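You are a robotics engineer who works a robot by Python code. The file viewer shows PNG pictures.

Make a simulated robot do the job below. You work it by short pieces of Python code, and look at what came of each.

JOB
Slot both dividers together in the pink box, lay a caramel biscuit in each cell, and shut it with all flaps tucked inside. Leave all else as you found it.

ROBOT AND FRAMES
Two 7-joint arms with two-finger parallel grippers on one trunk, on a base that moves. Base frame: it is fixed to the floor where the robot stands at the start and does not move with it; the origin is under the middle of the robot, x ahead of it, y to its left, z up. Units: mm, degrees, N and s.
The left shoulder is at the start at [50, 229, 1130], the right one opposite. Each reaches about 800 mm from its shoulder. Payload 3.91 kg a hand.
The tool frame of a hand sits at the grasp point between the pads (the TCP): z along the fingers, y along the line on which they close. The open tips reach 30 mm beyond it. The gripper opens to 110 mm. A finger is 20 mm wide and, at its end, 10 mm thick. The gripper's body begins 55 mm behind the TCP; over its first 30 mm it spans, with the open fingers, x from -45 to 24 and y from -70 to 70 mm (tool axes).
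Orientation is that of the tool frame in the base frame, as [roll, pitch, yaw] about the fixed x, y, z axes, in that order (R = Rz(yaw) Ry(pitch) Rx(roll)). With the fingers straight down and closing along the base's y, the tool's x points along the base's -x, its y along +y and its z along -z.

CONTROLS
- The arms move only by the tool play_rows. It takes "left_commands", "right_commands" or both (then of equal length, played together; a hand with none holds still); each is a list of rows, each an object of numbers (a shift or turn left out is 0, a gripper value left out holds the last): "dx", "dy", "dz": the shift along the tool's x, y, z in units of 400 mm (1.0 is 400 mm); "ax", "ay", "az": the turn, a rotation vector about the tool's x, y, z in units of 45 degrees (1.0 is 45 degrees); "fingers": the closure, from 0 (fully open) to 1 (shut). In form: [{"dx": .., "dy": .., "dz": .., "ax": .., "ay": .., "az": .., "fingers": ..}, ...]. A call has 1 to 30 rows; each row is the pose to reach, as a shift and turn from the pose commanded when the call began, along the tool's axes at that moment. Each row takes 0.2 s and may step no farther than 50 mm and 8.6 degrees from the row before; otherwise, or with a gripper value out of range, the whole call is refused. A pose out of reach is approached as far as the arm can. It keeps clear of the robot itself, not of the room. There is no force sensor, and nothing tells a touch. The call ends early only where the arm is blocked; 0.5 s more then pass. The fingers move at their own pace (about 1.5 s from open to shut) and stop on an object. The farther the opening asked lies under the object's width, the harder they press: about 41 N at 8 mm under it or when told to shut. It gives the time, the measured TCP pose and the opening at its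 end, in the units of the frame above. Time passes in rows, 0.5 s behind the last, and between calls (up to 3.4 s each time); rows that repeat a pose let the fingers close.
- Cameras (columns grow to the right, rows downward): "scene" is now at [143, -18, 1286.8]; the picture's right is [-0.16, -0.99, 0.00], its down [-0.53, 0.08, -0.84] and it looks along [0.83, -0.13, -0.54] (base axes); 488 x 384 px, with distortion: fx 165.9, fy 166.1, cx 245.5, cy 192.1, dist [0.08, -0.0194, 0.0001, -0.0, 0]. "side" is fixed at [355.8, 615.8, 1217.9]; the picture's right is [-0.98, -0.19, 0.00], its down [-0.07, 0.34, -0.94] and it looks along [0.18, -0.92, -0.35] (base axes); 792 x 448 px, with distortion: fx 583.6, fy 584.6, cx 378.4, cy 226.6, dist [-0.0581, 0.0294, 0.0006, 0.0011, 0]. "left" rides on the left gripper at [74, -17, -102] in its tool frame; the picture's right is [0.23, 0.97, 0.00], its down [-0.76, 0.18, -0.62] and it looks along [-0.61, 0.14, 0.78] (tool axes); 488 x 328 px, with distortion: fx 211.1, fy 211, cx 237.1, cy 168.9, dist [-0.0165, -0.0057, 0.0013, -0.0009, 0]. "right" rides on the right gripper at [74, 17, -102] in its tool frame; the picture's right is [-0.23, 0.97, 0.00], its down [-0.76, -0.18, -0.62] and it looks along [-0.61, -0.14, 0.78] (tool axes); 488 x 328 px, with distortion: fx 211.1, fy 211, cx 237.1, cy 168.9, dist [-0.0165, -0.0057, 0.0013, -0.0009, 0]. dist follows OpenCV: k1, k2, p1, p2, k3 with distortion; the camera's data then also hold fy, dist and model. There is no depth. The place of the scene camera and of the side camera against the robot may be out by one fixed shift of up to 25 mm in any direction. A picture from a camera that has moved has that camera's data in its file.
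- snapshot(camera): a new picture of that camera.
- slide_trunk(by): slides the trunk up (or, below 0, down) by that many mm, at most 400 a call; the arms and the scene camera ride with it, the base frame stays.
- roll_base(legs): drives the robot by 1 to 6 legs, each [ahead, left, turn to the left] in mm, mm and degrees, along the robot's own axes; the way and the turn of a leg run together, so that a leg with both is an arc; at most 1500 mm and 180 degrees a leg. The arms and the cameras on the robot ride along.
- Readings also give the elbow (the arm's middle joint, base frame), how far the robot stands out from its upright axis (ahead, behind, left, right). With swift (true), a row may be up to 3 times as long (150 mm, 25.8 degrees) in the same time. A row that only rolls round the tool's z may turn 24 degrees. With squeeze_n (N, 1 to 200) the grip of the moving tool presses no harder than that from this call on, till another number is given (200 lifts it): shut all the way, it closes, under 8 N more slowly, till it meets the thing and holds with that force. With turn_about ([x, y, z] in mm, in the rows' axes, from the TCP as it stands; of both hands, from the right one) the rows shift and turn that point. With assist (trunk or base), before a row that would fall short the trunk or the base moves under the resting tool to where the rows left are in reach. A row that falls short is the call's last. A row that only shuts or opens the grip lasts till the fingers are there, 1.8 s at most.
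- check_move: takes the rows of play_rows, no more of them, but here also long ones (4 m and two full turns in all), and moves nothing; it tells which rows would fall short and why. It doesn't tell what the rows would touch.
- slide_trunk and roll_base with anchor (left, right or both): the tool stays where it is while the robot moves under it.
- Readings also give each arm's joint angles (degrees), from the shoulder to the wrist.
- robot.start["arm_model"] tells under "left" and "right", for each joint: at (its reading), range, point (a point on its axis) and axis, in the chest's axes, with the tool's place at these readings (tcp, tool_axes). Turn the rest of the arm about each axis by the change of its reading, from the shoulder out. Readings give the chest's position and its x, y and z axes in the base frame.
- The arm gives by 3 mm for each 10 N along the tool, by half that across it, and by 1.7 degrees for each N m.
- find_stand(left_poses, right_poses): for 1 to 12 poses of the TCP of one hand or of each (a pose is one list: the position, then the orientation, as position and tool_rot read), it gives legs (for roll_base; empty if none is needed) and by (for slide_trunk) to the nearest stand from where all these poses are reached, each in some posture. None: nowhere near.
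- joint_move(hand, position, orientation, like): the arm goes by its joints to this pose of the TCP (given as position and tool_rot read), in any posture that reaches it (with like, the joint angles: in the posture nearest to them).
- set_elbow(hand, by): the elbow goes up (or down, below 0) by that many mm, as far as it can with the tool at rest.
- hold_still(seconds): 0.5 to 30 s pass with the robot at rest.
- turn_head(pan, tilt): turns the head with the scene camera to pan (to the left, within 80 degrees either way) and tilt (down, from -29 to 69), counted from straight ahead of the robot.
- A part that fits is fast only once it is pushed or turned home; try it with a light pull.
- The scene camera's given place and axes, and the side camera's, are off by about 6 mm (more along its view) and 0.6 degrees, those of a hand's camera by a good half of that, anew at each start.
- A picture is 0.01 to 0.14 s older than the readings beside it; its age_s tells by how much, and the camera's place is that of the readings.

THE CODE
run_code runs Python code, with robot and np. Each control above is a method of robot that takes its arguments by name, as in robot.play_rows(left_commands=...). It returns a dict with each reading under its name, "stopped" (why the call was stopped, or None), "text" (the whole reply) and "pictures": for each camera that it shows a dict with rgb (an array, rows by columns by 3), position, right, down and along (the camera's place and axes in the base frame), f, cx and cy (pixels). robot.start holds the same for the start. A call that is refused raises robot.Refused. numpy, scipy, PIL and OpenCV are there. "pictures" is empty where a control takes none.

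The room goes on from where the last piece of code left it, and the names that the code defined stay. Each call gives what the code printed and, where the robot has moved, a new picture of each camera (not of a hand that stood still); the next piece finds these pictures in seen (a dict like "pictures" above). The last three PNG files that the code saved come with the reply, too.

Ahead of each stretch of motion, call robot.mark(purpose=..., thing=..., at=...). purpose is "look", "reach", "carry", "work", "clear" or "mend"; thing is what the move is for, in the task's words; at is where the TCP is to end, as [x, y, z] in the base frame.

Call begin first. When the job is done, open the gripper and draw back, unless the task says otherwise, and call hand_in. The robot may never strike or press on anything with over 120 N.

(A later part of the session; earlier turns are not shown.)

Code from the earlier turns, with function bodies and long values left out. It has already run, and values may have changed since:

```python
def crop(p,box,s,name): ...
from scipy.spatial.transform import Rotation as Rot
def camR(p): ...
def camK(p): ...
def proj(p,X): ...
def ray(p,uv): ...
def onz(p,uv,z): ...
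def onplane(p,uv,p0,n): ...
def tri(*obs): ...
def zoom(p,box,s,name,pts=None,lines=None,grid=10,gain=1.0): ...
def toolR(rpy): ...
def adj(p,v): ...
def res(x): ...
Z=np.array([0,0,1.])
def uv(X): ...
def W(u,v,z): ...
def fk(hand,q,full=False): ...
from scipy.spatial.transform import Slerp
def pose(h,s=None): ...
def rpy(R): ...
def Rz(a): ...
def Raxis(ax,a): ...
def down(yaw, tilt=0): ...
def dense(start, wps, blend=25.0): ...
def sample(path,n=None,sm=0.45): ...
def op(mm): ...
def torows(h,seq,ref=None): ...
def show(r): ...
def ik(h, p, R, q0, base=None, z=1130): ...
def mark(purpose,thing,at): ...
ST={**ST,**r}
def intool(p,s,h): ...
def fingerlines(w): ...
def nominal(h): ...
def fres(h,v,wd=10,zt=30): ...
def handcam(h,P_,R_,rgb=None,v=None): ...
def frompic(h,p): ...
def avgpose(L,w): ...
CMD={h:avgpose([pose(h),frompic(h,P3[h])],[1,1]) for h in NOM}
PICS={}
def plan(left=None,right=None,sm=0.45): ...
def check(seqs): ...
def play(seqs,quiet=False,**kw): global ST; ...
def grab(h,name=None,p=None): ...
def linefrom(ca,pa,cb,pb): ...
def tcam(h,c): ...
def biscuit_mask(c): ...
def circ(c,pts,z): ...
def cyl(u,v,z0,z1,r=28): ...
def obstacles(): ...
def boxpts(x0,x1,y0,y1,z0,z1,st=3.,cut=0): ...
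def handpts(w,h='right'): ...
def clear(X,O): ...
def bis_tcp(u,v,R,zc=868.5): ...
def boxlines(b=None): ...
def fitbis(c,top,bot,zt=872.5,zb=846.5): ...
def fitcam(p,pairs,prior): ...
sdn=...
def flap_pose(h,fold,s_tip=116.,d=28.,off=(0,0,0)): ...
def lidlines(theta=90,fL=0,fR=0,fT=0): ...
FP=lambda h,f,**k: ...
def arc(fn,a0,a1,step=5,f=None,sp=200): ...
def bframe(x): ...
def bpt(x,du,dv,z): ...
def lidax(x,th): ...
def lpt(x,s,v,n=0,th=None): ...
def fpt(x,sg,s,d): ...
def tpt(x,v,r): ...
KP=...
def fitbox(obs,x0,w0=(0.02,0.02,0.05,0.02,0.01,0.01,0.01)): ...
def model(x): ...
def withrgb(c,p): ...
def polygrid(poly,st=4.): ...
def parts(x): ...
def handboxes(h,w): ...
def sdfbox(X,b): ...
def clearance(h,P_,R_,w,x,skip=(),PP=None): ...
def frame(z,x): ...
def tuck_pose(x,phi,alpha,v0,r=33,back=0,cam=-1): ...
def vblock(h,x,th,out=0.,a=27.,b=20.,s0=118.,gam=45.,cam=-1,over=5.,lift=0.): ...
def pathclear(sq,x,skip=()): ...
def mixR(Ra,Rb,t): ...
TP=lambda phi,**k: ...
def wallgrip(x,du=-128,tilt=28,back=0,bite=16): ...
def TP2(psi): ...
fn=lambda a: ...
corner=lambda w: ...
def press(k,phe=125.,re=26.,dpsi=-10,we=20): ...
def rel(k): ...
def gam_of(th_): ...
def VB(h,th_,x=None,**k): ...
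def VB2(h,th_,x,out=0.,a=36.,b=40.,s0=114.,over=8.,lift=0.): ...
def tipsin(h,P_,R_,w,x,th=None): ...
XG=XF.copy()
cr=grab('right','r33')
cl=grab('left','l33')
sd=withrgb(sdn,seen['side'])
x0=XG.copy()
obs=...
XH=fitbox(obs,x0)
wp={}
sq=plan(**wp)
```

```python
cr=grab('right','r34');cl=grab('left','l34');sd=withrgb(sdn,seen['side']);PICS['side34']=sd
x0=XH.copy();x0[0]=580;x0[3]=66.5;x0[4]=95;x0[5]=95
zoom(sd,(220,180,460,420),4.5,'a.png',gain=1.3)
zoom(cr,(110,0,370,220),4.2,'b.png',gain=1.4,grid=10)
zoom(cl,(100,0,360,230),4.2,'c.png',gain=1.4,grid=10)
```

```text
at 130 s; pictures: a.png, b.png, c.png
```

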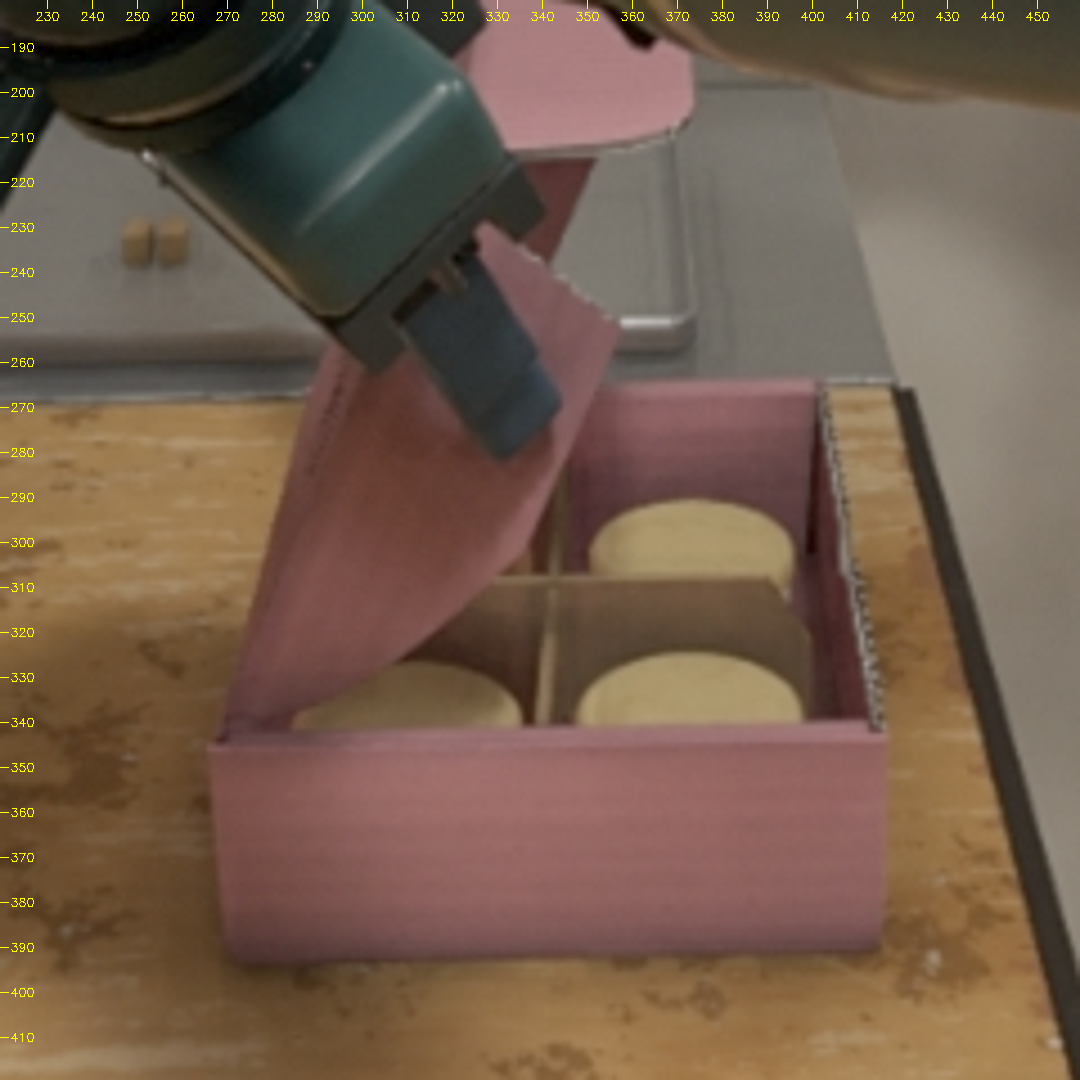

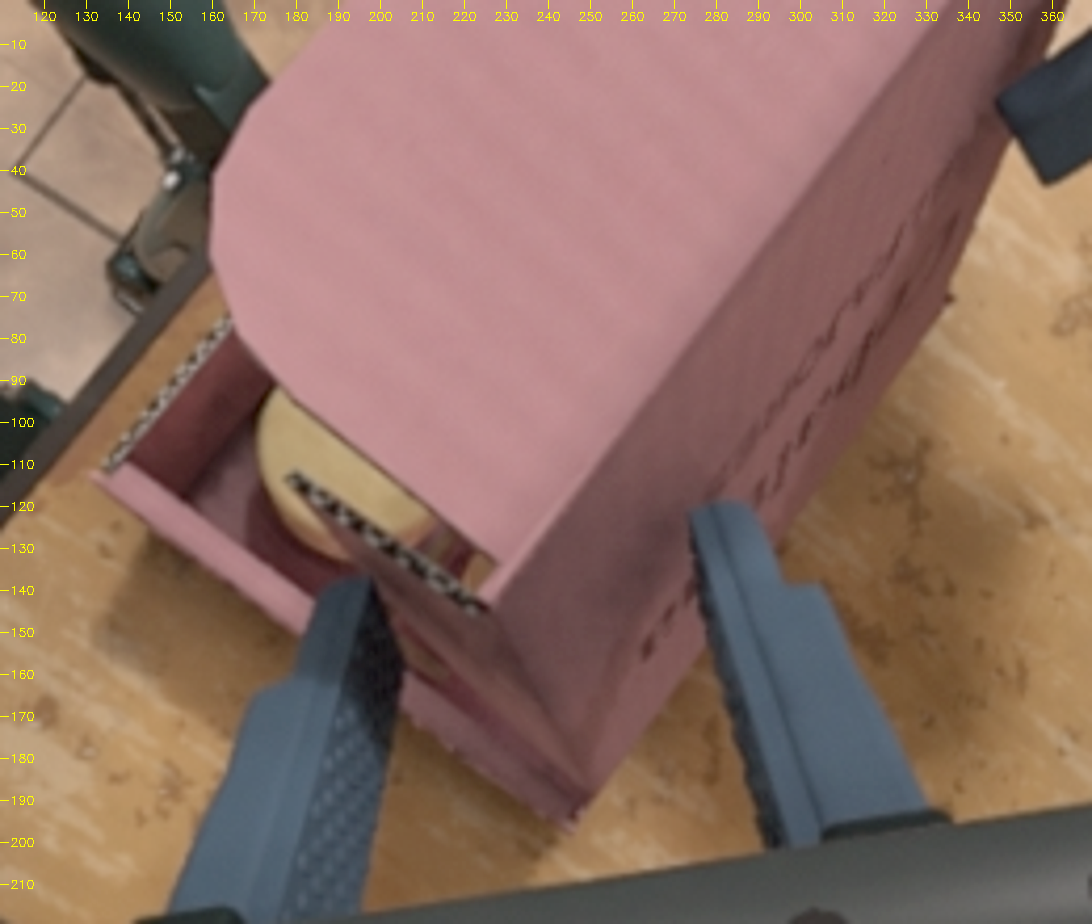

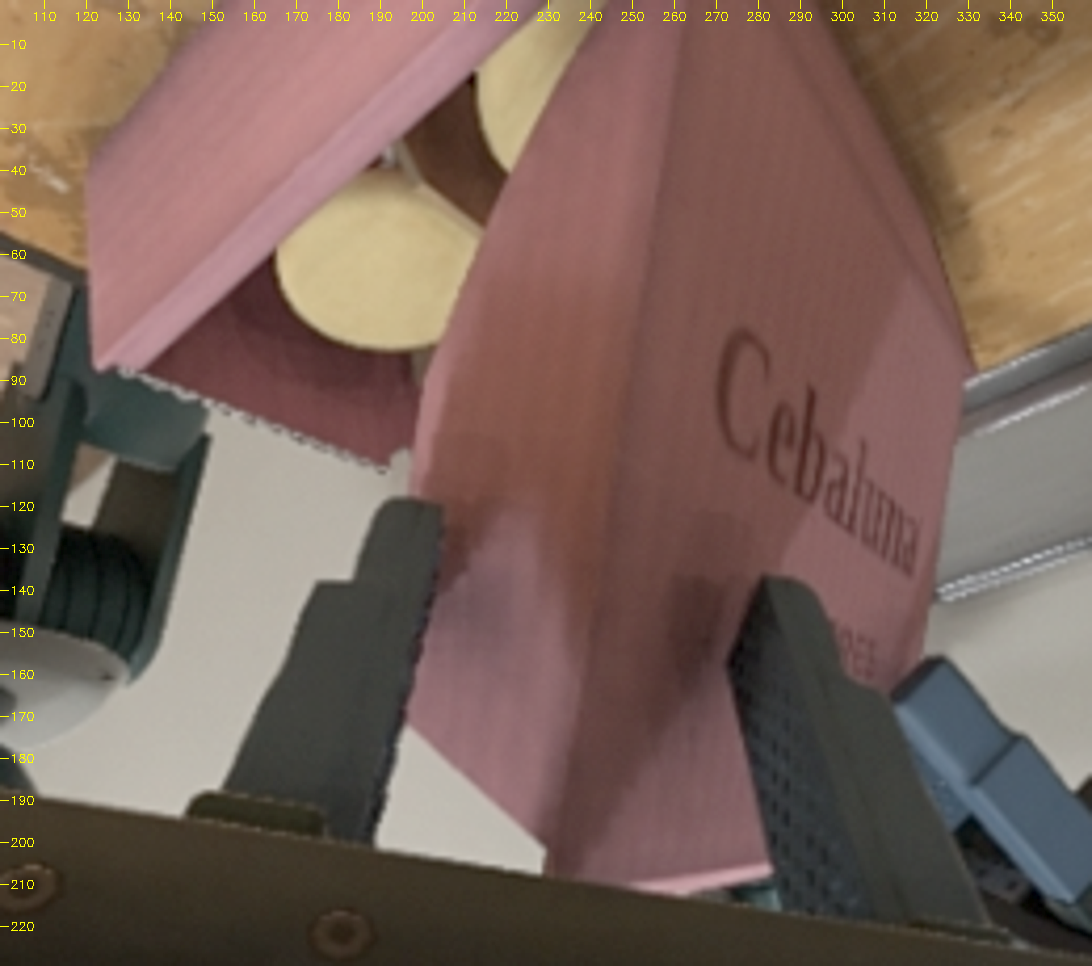

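```python
obs=[(sdn,dict(C=(266,345),B=(416.5,344),Cb=(270.5,393.5),Bb=(415,390.5),A=(402.5,263.5),tipL=(357,250.5),kneeL=(335.5,302.5))),
(cr,dict(cornR=(224,143),tipR=(178,113),A=(130.5,112.5),D=(244.5,197.5),tuckR=(159.5,60))),
(cl,dict(kneeL=(200.5,91),B=(121.5,87),Bb=(120,38),rootL=(228.5,201)))]
del obs[1][1]['tuckR']
XI=fitbox(obs,x0)
zoom(sd,(220,180,460,420),4.5,'a.png',gain=1.3,lines=model(XI))
zoom(cr,(110,0,370,220),4.2,'b.png',gain=1.4,grid=10,lines=model(XI))
zoom(cl,(100,0,360,230),4.2,'c.png',gain=1.4,grid=10,lines=model(XI))
for h in('left','right'):
    print(h,tipsin(h,*CMD[h],52.3,XI),clearance(h,*CMD[h],52.3,XI))
```

```text
fit [ 578.9 -105.8   -0.8   66.9   95.6   95.6   66. ] [{'C': [1.6, 1.6], 'B': [1.0, -0.4], 'Cb': [0.8, 0.2], 'Bb': [0.9, 0.2], 'A': [1.1, 0.2], 'tipL': [-0.1, 1.2], 'kneeL': [-0.9, -1.5]}, {'cornR': [-0.4, 0.3], 'tipR': [0.7, 0.6], 'A': [-0.6, 1.7], 'D': [-0.6, -0.2]}, {'kneeL': [0.4, -4.2], 'B': [-0.3, -2.5], 'Bb': [-0.3, -2.0], 'rootL': [-0.1, -0.8]}]
left [[107.7, -5.0, 36.6], [91.8, 3.4, 27.8], [109.2, -41.3, -1.0], [93.3, -32.9, -9.8]] {'lid': (0.0, 'tip+1'), 'flapL': (-2.1, 'tip-1'), 'flapR': (124.1, 'tip+1'), 'tuck': (24.1, 'fin+1'), 'walls': (70.9, 'tip-1'), 'table': 129.9}
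right [[91.5, 6.3, 27.1], [107.4, -2.0, 35.9], [93.1, -30.3, -10.2], [109.1, -38.6, -1.4]] {'lid': (0.6, 'tip+1'), 'flapL': (126.7, 'tip+1'), 'flapR': (0.0, 'tip-1'), 'tuck': (24.6, 'fin+1'), 'walls': (70.9, 'tip-1'), 'table': 129.9}
at 130 s; pictures: a.png, b.png, c.png
```

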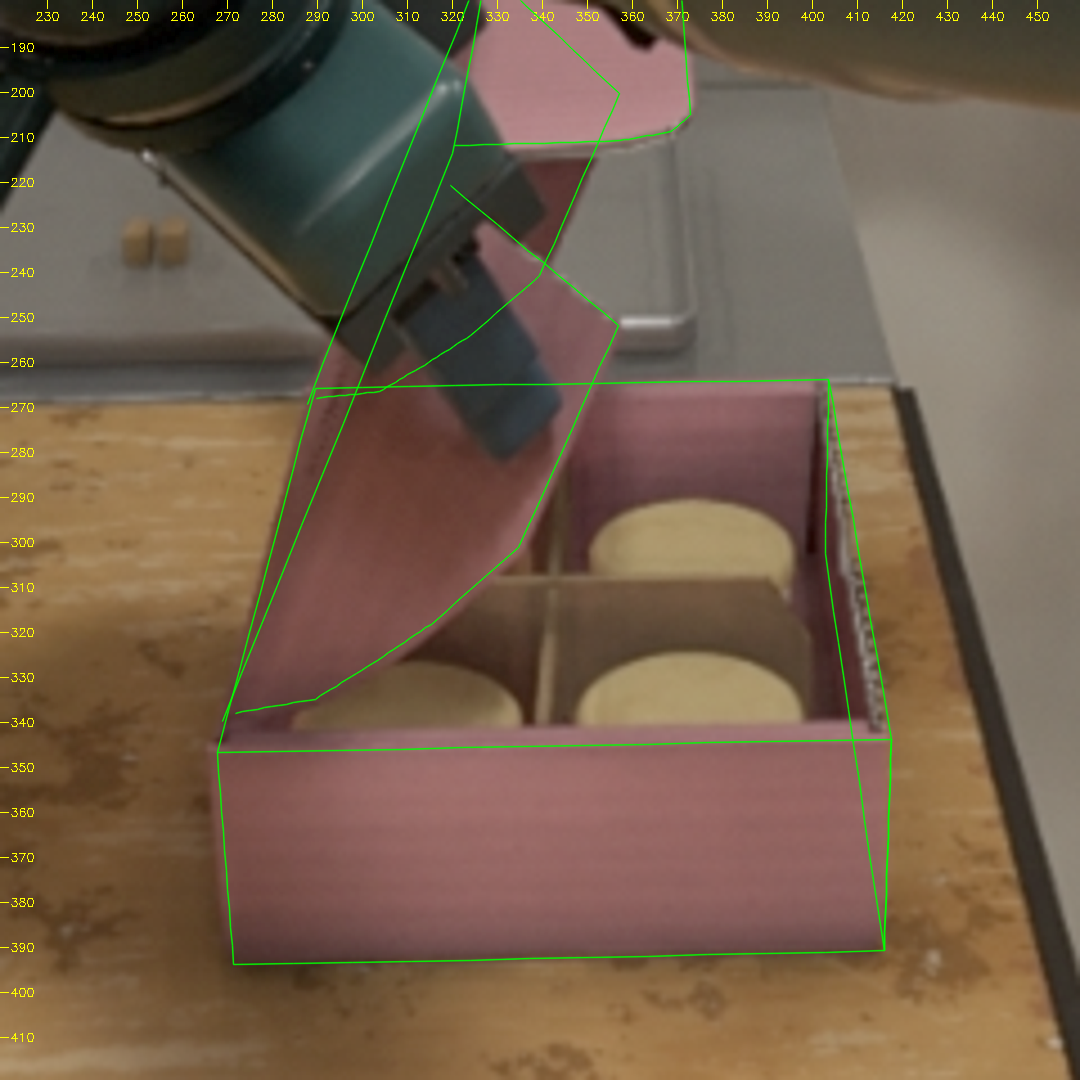

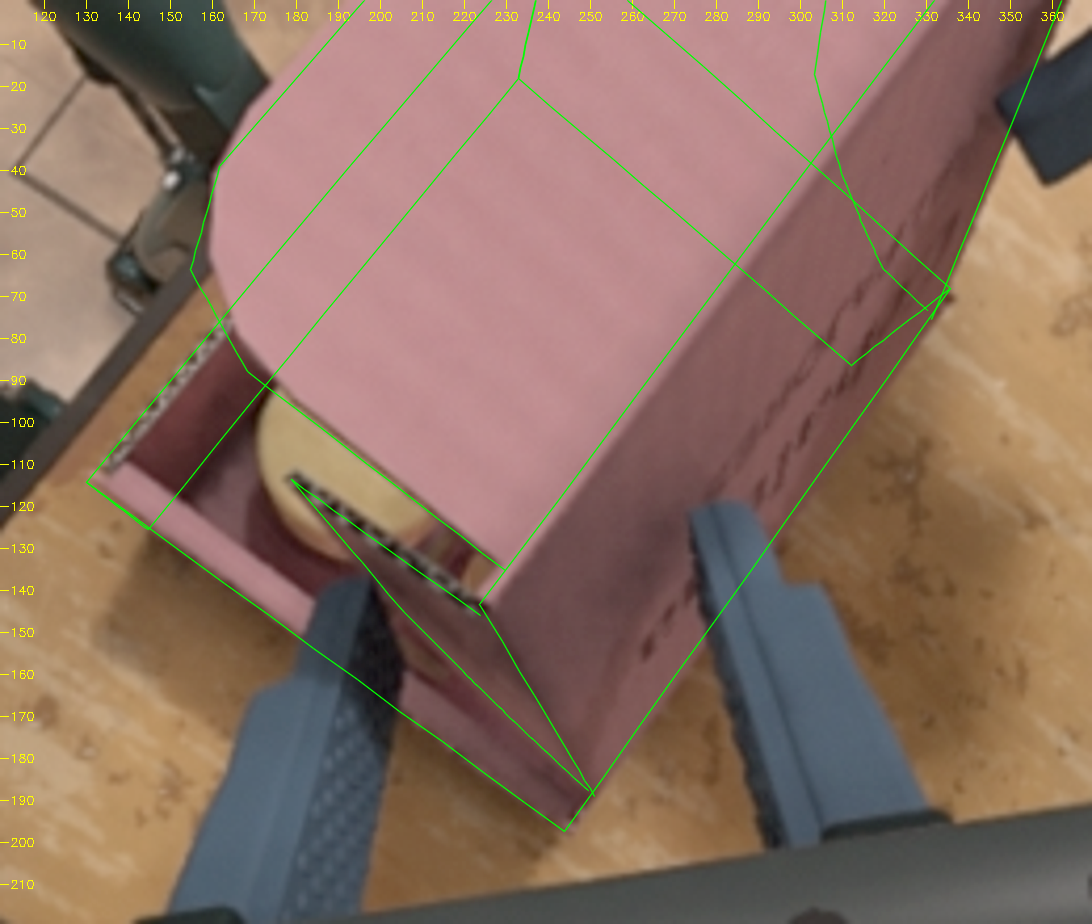

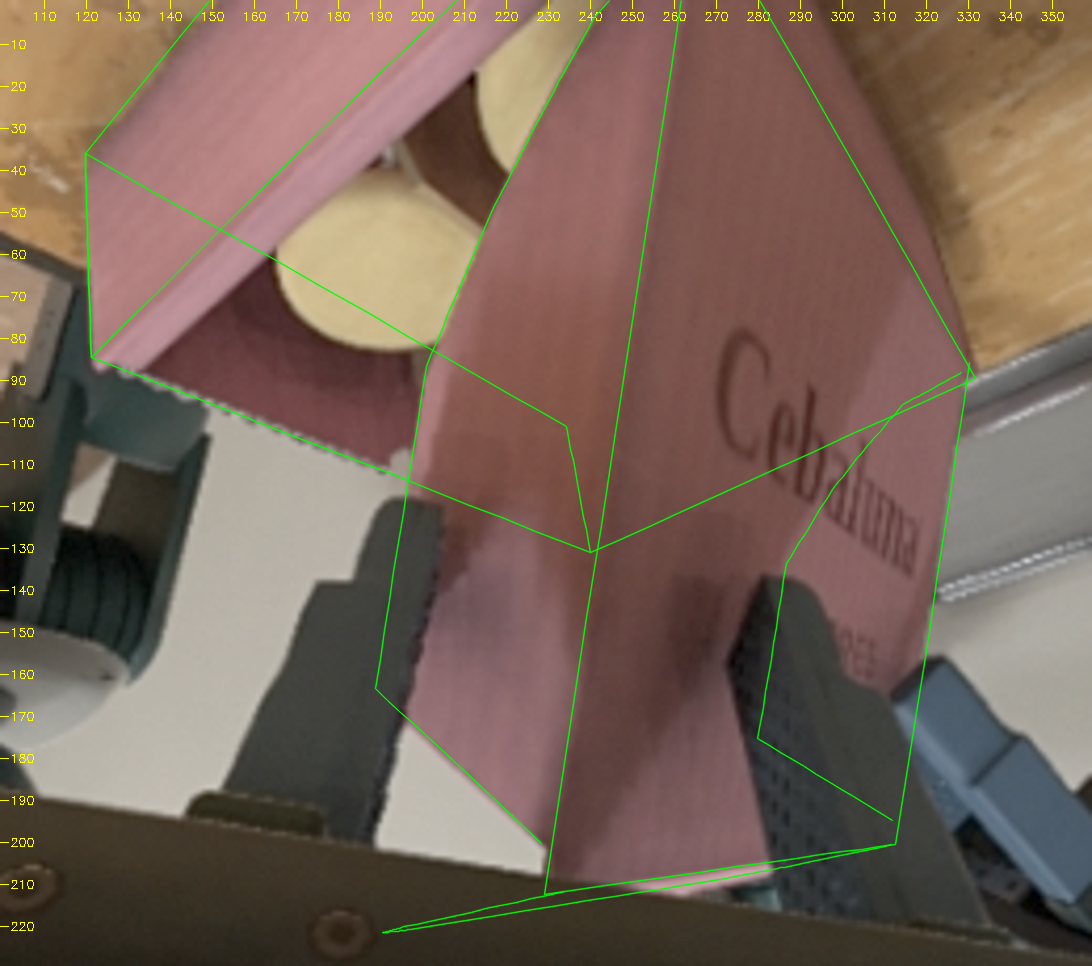

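```python
XJ=XI.copy();XJ[0]=579.3;XJ[1]=-106.7;XJ[2]=-0.7
wp={}
for h in('left','right'):
    wp[h]=[(*VB2(h,t,XJ,s0=108.5)[:2],None,60) for t in np.linspace(62,46,5)]
    print(h,uv(VB2(h,66.8,XJ,s0=108.5)[0]),uv(CMD[h][0]))
sq=plan(**wp)
print(check(sq))
mark('work','lid and side flaps of the pink box',sq['right'][-1][0])
r=play(sq)
```

```text
left [[ 537.2  -19.5 1010.2]] [[ 536.1  -19.8 1010.3]]
right [[ 535.1 -192.9 1010.2]] [[ 534.4 -193.3 1010.3]]
every row is in reach
t 132.0 stopped None rows 6
  left cmd [504.3 -18.4 985.3] err [ 1.4  0.6 -0.6] [-0.02, 0.23, -0.15] open 52.5 q [100.7, 41.1, -103.5, 103.2, -53.1, 53.8, 76.8] elbow [ 365.4  348.8 1173. ] out [526.0, 295.0, 484.0, 525.0]
  right cmd [ 502.1 -193.2  985.3] err [2.5 0.3 0.4] [0.04, -0.21, -0.02] open 52.5 q [62.7, 48.8, -54.1, 106.1, -74.6, 81.2, -98.1] elbow [ 321.1 -517.7 1042.5] out [526.0, 295.0, 484.0, 525.0]
at 132 s; pictures: scene, right, left, side
```

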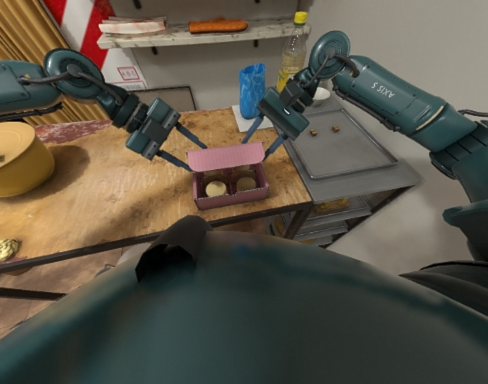

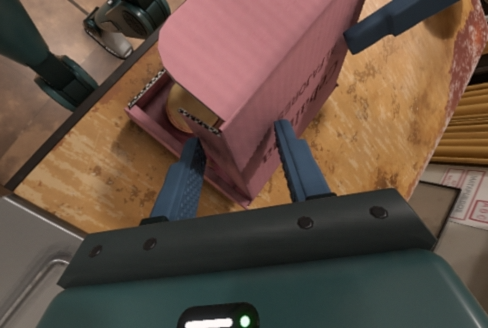

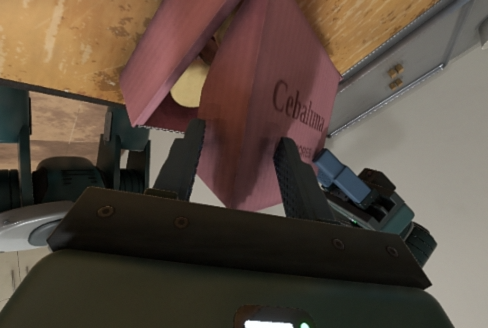

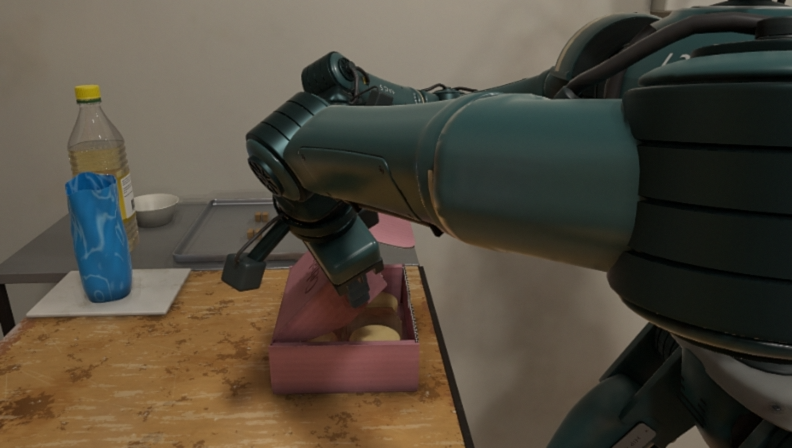

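```python
cr=grab('right','r35');cl=grab('left','l35');sd=withrgb(sdn,seen['side']);PICS['side35']=sd
x0=XJ.copy();x0[0]=577;x0[3]=47.5;x0[4]=95;x0[5]=95
zoom(sd,(220,190,460,420),4.5,'a.png',gain=1.3)
zoom(cr,(110,0,370,230),4.2,'b.png',gain=1.4,grid=10)
zoom(cl,(100,0,360,230),4.2,'c.png',gain=1.4,grid=10)
```

```text
at 132 s; pictures: a.png, b.png, c.png
```

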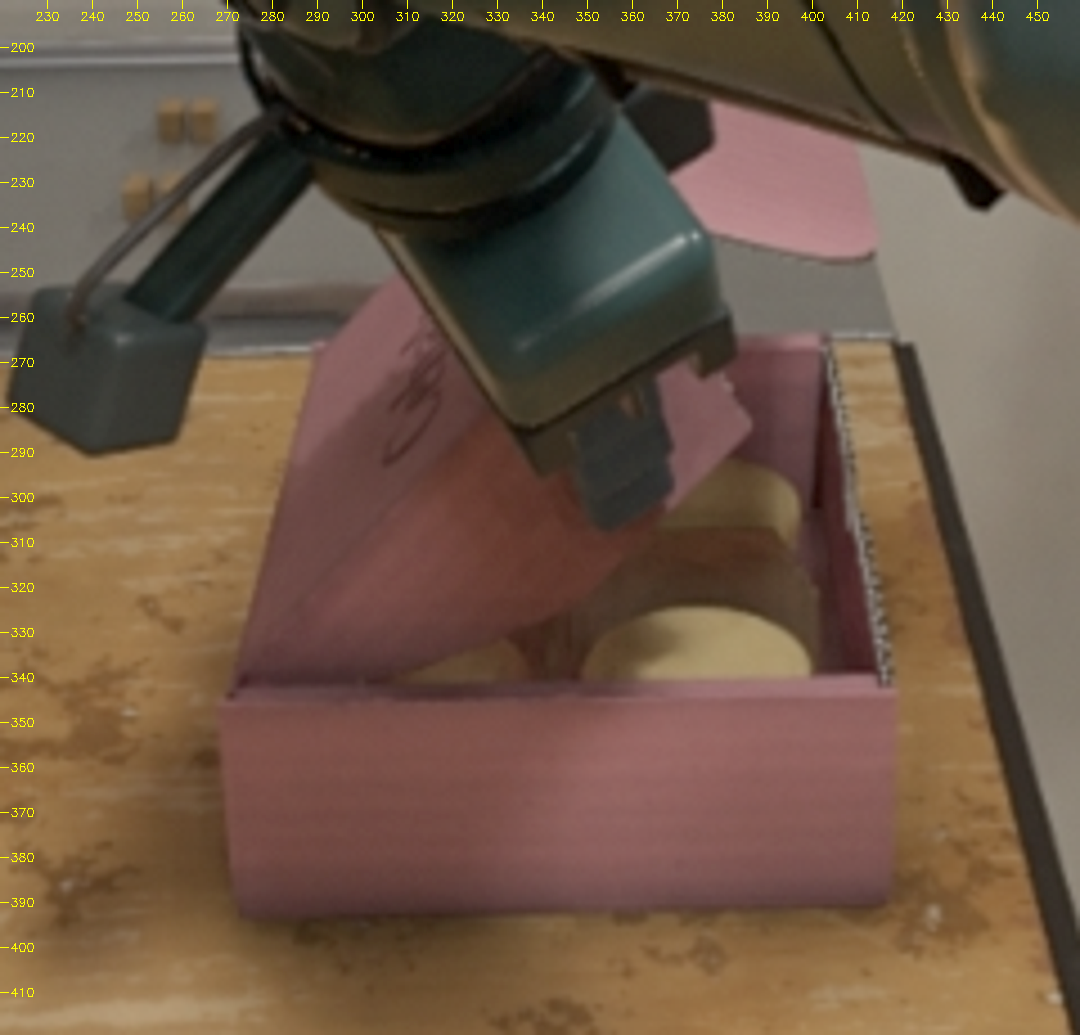

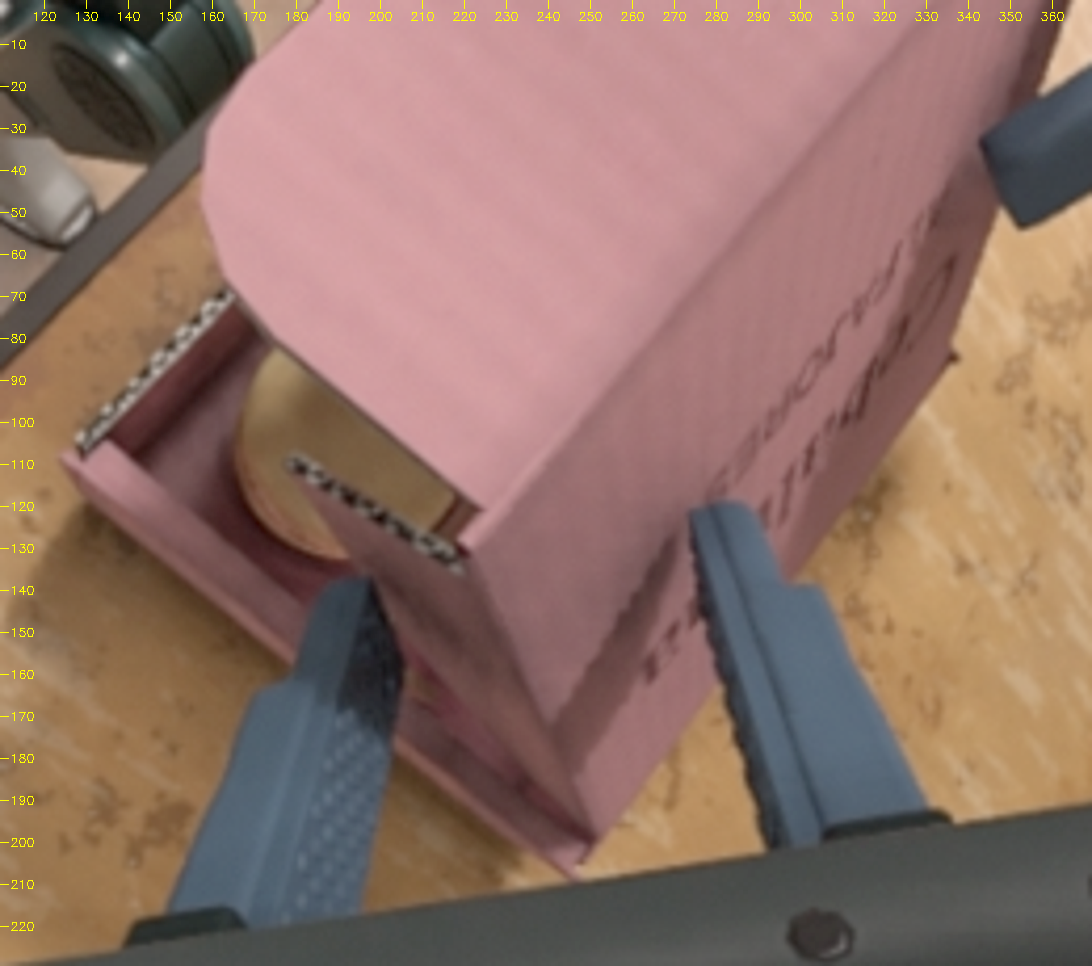

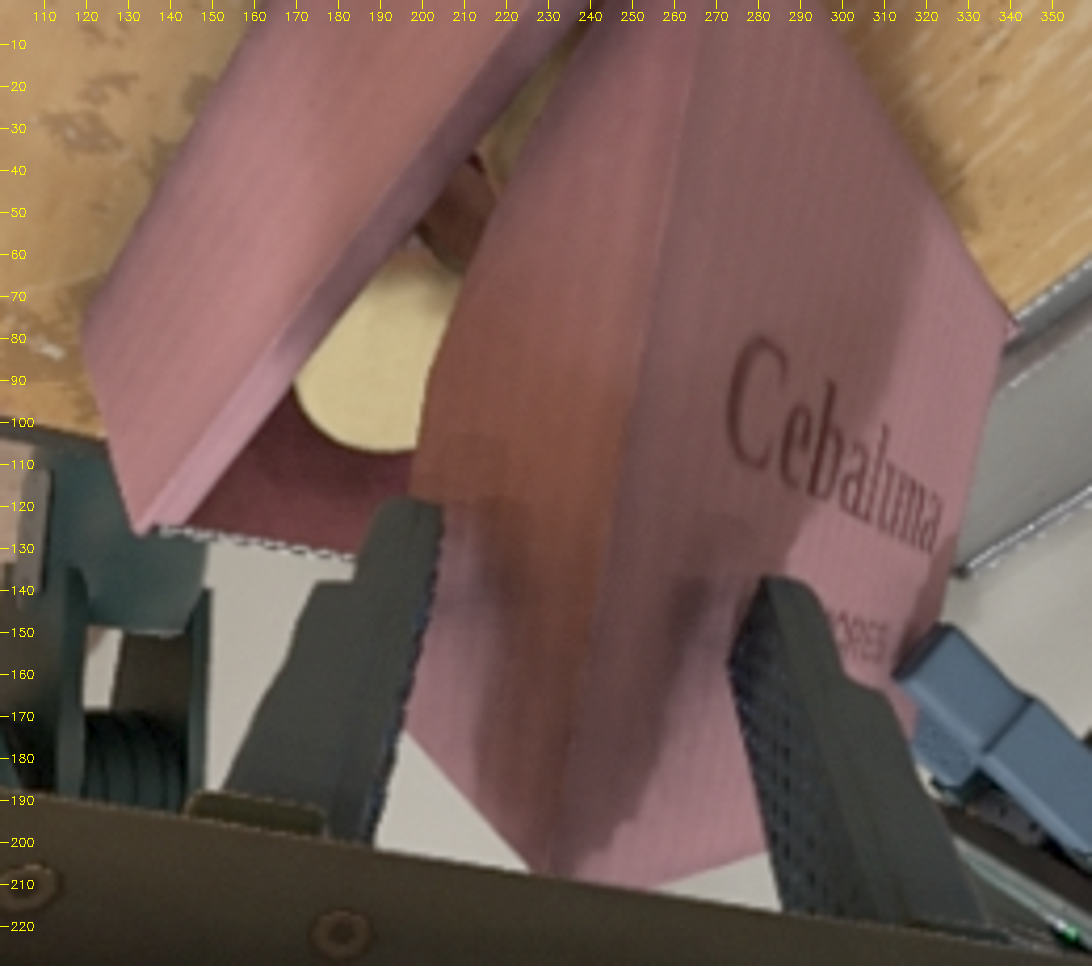

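```python
obs=[(sdn,dict(C=(268,345),B=(418.5,343),Cb=(272.5,393.5),Bb=(417,390.5),A=(404.5,263.5),tipL=(386.5,284),kneeL=(349.5,323))),
(cr,dict(cornR=(219,130),tipR=(177,108),A=(123,109))),
(cl,dict(kneeL=(201,90),B=(132,126.5),Bb=(118.5,77)))]
XK=fitbox(obs,x0)
zoom(sd,(220,190,460,420),4.5,'a.png',gain=1.3,lines=model(XK))
zoom(cr,(110,0,370,230),4.2,'b.png',gain=1.4,grid=10,lines=model(XK))
for h in('left','right'):
    print(h,tipsin(h,*CMD[h],52.3,XK),clearance(h,*CMD[h],52.3,XK))
for k in 'A','B','C','D','Ab','tuckL','tuckL2': print(k,uv(KP[k](np.array([0,0,0,0,90,90,90.]))))
```

```text
fit [ 576.6 -106.2   -0.8   47.7   94.1   97.1   66. ] [{'C': [2.0, 1.3], 'B': [1.2, 0.3], 'Cb': [1.1, -0.1], 'Bb': [1.0, -0.2], 'A': [0.7, 0.0], 'tipL': [-0.8, 0.4], 'kneeL': [-2.5, -0.1]}, {'cornR': [-0.8, 0.4], 'tipR': [1.6, 2.5], 'A': [-1.6, -0.1]}, {'kneeL': [0.4, -3.6], 'B': [-1.2, -1.3], 'Bb': [-1.0, -0.2]}]
left [[105.7, -4.1, 37.2], [88.4, 2.9, 30.0], [106.7, -40.5, -0.3], [89.4, -33.5, -7.5]] {'lid': (0.0, 'tip+1'), 'flapL': (-1.7, 'tip-1'), 'flapR': (124.6, 'tip+1'), 'tuck': (29.3, 'fin+1'), 'walls': (40.6, 'tip-1'), 'table': 99.7}
right [[88.2, 3.9, 29.8], [105.5, -2.9, 37.1], [89.3, -32.5, -7.6], [106.7, -39.4, -0.4]] {'lid': (-0.1, 'tip+1'), 'flapL': (125.9, 'tip+1'), 'flapR': (0.4, 'tip-1'), 'tuck': (29.5, 'fin+1'), 'walls': (40.6, 'tip-1'), 'table': 99.7}
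A [[-152.5  -99.3  899.5]]
B [[-152.    99.2  899.5]]
C [[ -0.5  99.2 899.5]]
D [[ -1.  -99.3 899.5]]
Ab [[-152.   -98.8  842. ]]
tuckL [[-148.    66.   849.5]]
tuckL2 [[-148.   82.  865.]]
at 132 s; pictures: a.png, b.png
```

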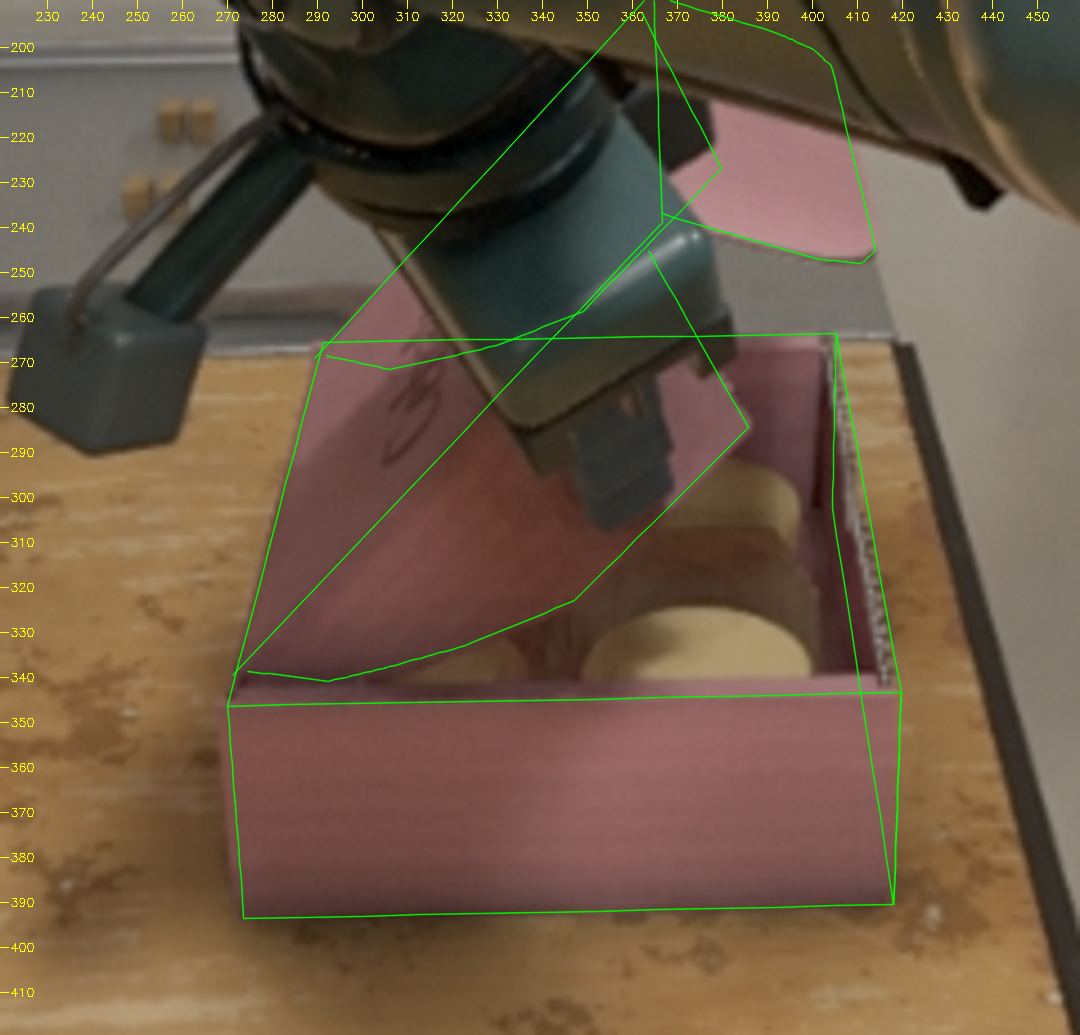

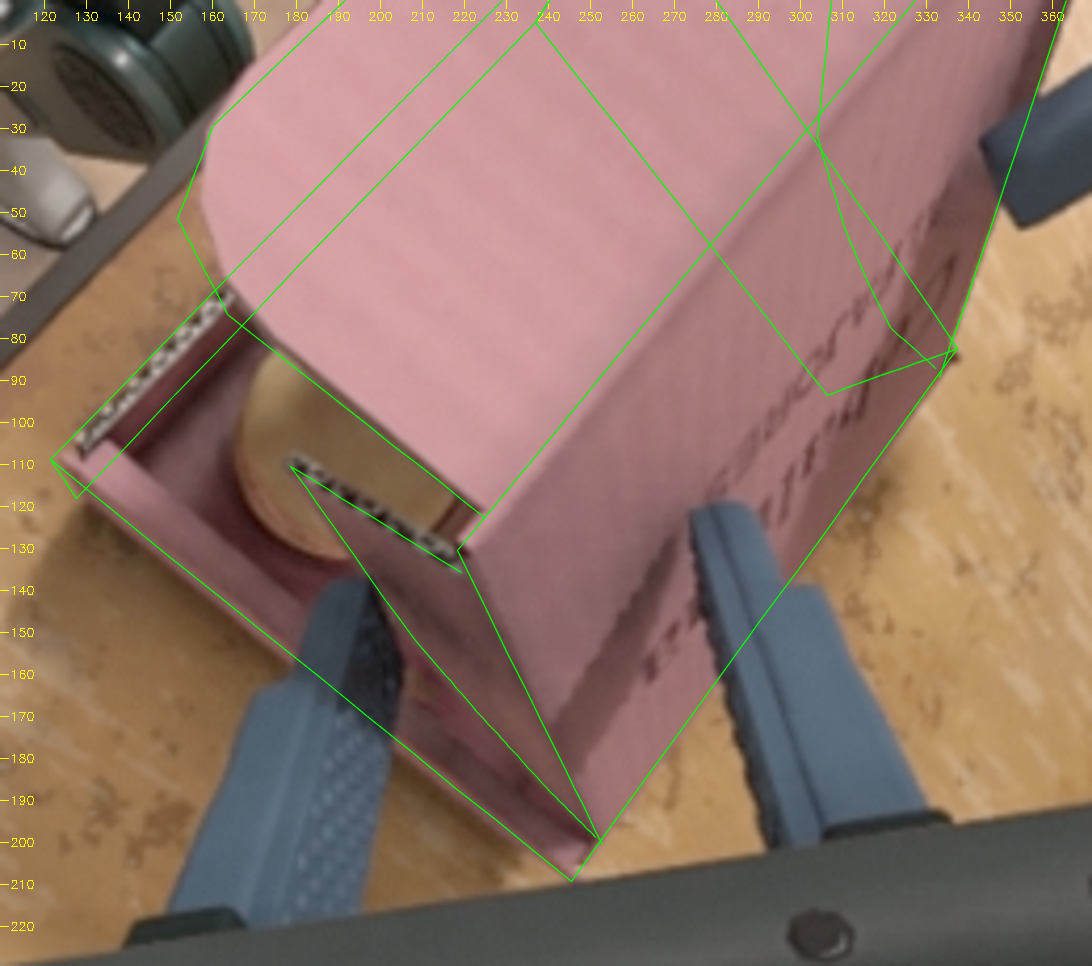

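```python
def FV(x,th,phi,a=34.,B=38.,v0=0.,cam=1,out=0.,lift=0.):
    o,S,N,bv=lidax(x,th);ph=np.radians(phi)
    Pf=o+(148+a/np.tan(ph)+1.6/np.sin(ph))*S+a*N+v0*bv;Pl=Pf-B*S-(a+1.6)*N
    w=np.linalg.norm(Pf-Pl);c=(Pf-Pl)/w;p=-(c@N)*S+(c@S)*N
    return (Pf+Pl)/2-30*p+out*S-lift*N,frame(p,cam*bv),w
def BS(x,gap=3.,ztip=868.,v0=0.,lean=0.,tilt=0.):
    o,bu,bv=bframe(x);l=np.radians(lean);t=np.radians(tilt)
    z=-np.cos(l)*Z-np.sin(l)*bv;z=np.cos(t)*z+np.sin(t)*bu
    R_=frame(z,bu);return bpt(x,gap+10.5,v0,ztip)-30*z,R_
XL=XK.copy();XL[0]=577.3;XL[1]=-106.4;XL[3]=29;XL[4]=XL[5]=89
qR=np.array(ST['right_joint angles'],float);qL=np.array(ST['left_joint angles'],float)
P_,R_,w=VB2('right',29,XL,out=6,s0=107);q29,e,pts=ik('right',P_,R_,qR,z=1128);print(np.round(q29),e)
for cam in(1,-1):
    q=q29.copy();R0=R_;P0=P_
    P1,R1,w=FV(XL,29,66,cam=cam,out=5)
    for t in np.linspace(0,1,8)[1:]:
        q,e,pts=ik('right',P0+(P1-P0)*t,Slerp([0,1],Rot.from_matrix([R0,R1]))(t).as_matrix(),q,z=1128)
    print('cam',cam,'rot',np.degrees(Rot.from_matrix(R0.T@R1).magnitude()),np.round(q),round(e,1),uv(pts[3])[0],uv(pts[5])[0])
    for th_,ph in[(29,66),(26,108),(17,108)]:
        P1,R1,w=FV(XL,th_,ph,cam=cam);q,e,pts=ik('right',P1,R1,q,z=1128);x=XL.copy();x[3]=th_;x[6]=ph
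        print(' ',th_,ph,uv(P1)[0],round(w,1),np.round(q),round(e,1),uv(pts[3])[0],uv(pts[5])[0],clearance('right',P1,R1,w,x))
    q,e,pts=ik('right',P1+W(-14,0,-38),R1,q,z=1128);print('  end',np.round(q),round(e,1),uv(pts[3])[0],uv(pts[5])[0])
P_,R_=BS(XL);q,e,pts=ik('left',P_,R_,qL,z=1128);print('BS',uv(P_)[0],np.round(q),e,uv(pts[3])[0],uv(pts[5])[0],clearance('left',P_,R_,60,XL))
```

```text
[  55.   56.  -53.  116.  -80.   70. -107.] 0.0010219154861180952
cam 1 rot 75.59147046180402 [  76.   20.  -68.  123. -107.  113.    5.] 0.0 [ 414.4 -382.5 1063.9] [ 383.9 -103.8 1172.3]
  29 66 [ 434.5 -104.5  985.7] 52.1 [  76.   20.  -68.  122. -108.  113.    4.] 0.0 [ 413.9 -383.7 1063.1] [ 388.2 -103.8 1169.9] {'lid': (0.3, 'tip+1'), 'flapL': (75.3, 'tip+1'), 'flapR': (75.3, 'tip+1'), 'tuck': (0.3, 'tip-1'), 'walls': (51.5, 'tip-1'), 'table': 107.3}
  26 108 [ 453.8 -104.7  966.6] 52.1 [  75.   21.  -72.  121. -114.  109.    1.] 0.0 [ 410.4 -390.2 1057. ] [ 398.  -104.  1148.1] {'lid': (0.1, 'tip+1'), 'flapL': (75.3, 'tip+1'), 'flapR': (74.5, 'motor'), 'tuck': (0.2, 'tip-1'), 'walls': (27.7, 'tip-1'), 'table': 86.8}
  17 108 [ 445.  -104.6  946.4] 52.1 [  73.   22.  -78.  127. -126.  108.    6.] 0.0 [ 407.3 -392.5 1047.8] [ 361.4 -103.5 1117. ] {'lid': (0.1, 'tip+1'), 'flapL': (75.3, 'tip+1'), 'flapR': (74.5, 'motor'), 'tuck': (0.2, 'tip-1'), 'walls': (4.1, 'tip-1'), 'table': 63.1}
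  end [  70.   22.  -83.  129. -132.  106.    8.] 0.0 [ 399.8 -395.  1027.2] [ 347.4 -103.5 1079. ]
cam -1 rot 121.11448848714565 [  86.   23.  -78.  123. -101.  103. -172.] 0.0 [ 416.5 -396.9 1113.7] [ 383.7 -103.8 1172.3]
  29 66 [ 434.5 -104.5  985.7] 52.1 [  91.   24.  -82.  122.  -99.   98. -172.] 0.0 [ 415.2 -401.4 1135.7] [ 388.1 -103.8 1169.9] {'lid': (0.3, 'tip-1'), 'flapL': (75.3, 'tip-1'), 'flapR': (75.3, 'tip-1'), 'tuck': (0.3, 'tip+1'), 'walls': (51.5, 'tip+1'), 'table': 107.3}
  26 108 [ 453.8 -104.7  966.6] 52.1 [  97.   24.  -93.  121. -101.   89. -172.] 0.0 [ 412.1 -403.9 1164.5] [ 397.8 -104.  1148.1] {'lid': (0.1, 'tip-1'), 'flapL': (74.5, 'motor'), 'flapR': (75.3, 'tip-1'), 'tuck': (0.2, 'tip+1'), 'walls': (27.7, 'tip+1'), 'table': 86.8}
  17 108 [ 445.  -104.6  946.4] 52.1 [  96.   23.  -98.  127. -114.   90. -163.] 0.0 [ 415.6 -396.6 1156.5] [ 361.2 -103.5 1117. ] {'lid': (0.1, 'tip-1'), 'flapL': (74.5, 'motor'), 'flapR': (75.3, 'tip-1'), 'tuck': (0.2, 'tip+1'), 'walls': (4.1, 'tip+1'), 'table': 63.1}
  end [  92.   21. -102.  129. -121.   89. -159.] 0.0 [ 419.  -390.3 1133.8] [ 347.2 -103.5 1079. ]
BS [ 590.8 -106.6  898. ] [ 100.   -2. -116.   63.  -68.   72.   59.] 0.004217858502991527 [ 428.1  131.8 1172.6] [ 590.8 -106.5 1088. ] {'lid': (0.9, 'fin+1'), 'flapL': (40.6, 'fin-1'), 'flapR': (40.6, 'fin+1'), 'tuck': (96.3, 'motor'), 'walls': (0.9, 'fin+1'), 'table': 27.5}
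at 132 s; pictures: none, as the robot has not moved
```

```python
wp={}
for h in('left','right'):
    wp[h]=[(*VB2(h,t,XL,s0=106.5,out=o_)[:2],None,sp) for t,o_,sp in [(43,0,60),(39,0,60),(35,0,60),(32,0.5,50),(29.5,2.5,40),(29,7,25)]]
sq=plan(**wp)
for h in sq: print(h,clearance(h,sq[h][-1][0],sq[h][-1][1],52.4,XL))
print(check(sq))
mark('work','lid and side flaps of the pink box',sq['right'][-1][0])
r=play(sq)
```

```text
left {'lid': (0.7, 'tip+1'), 'flapL': (1.6, 'tip-1'), 'flapR': (132.4, 'tip+1'), 'tuck': (33.9, 'fin+1'), 'walls': (11.2, 'tip-1'), 'table': 69.1}
right {'lid': (0.7, 'tip+1'), 'flapL': (132.4, 'tip+1'), 'flapR': (1.6, 'tip-1'), 'tuck': (33.9, 'fin+1'), 'walls': (11.2, 'tip-1'), 'table': 69.1}
every row is in reach
t 133.8 stopped None rows 7
  left cmd [485.8 -10.4 956.9] err [ 0.5 -1.2 -0.5] [-0.07, 0.05, -0.08] open 52.5 q [99.4, 46.7, -107.6, 113.9, -65.1, 40.8, 73.2] elbow [ 346.6  374.9 1166.6] out [503.0, 295.0, 507.0, 548.0]
  right cmd [ 483.2 -199.9  956.9] err [1.1 0.4 0.4] [0.07, 0.04, 0.04] open 52.6 q [54.2, 55.7, -52.7, 116.1, -80.9, 69.8, -107.5] elbow [ 284.1 -546.  1028.3] out [503.0, 295.0, 507.0, 548.0]
at 134 s; pictures: scene, right, left, side
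```

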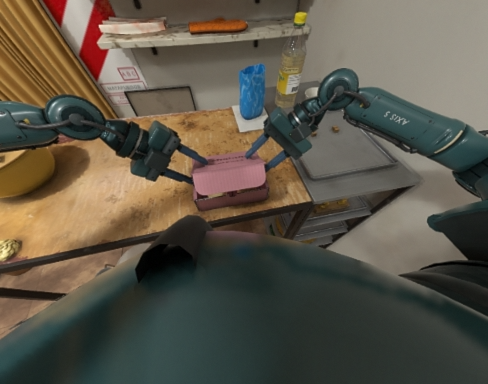

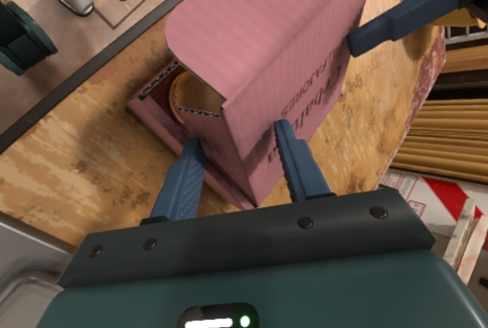

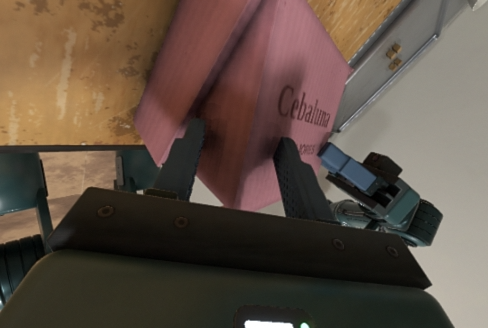

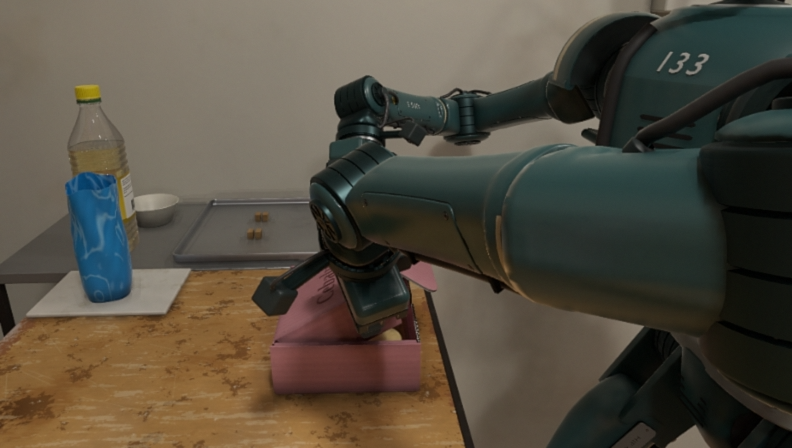

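```python
cr=grab('right','r36');cl=grab('left','l36');sd=withrgb(sdn,seen['side']);PICS['side36']=sd
x0=XL.copy();x0[0]=576;x0[3]=30
zoom(sd,(250,230,460,420),5,'a.png',gain=1.3)
zoom(cr,(110,0,370,230),4.2,'b.png',gain=1.4,grid=10)
zoom(cl,(110,0,370,230),4.2,'c.png',gain=1.5,grid=10)
```

```text
at 134 s; pictures: a.png, b.png, c.png
```

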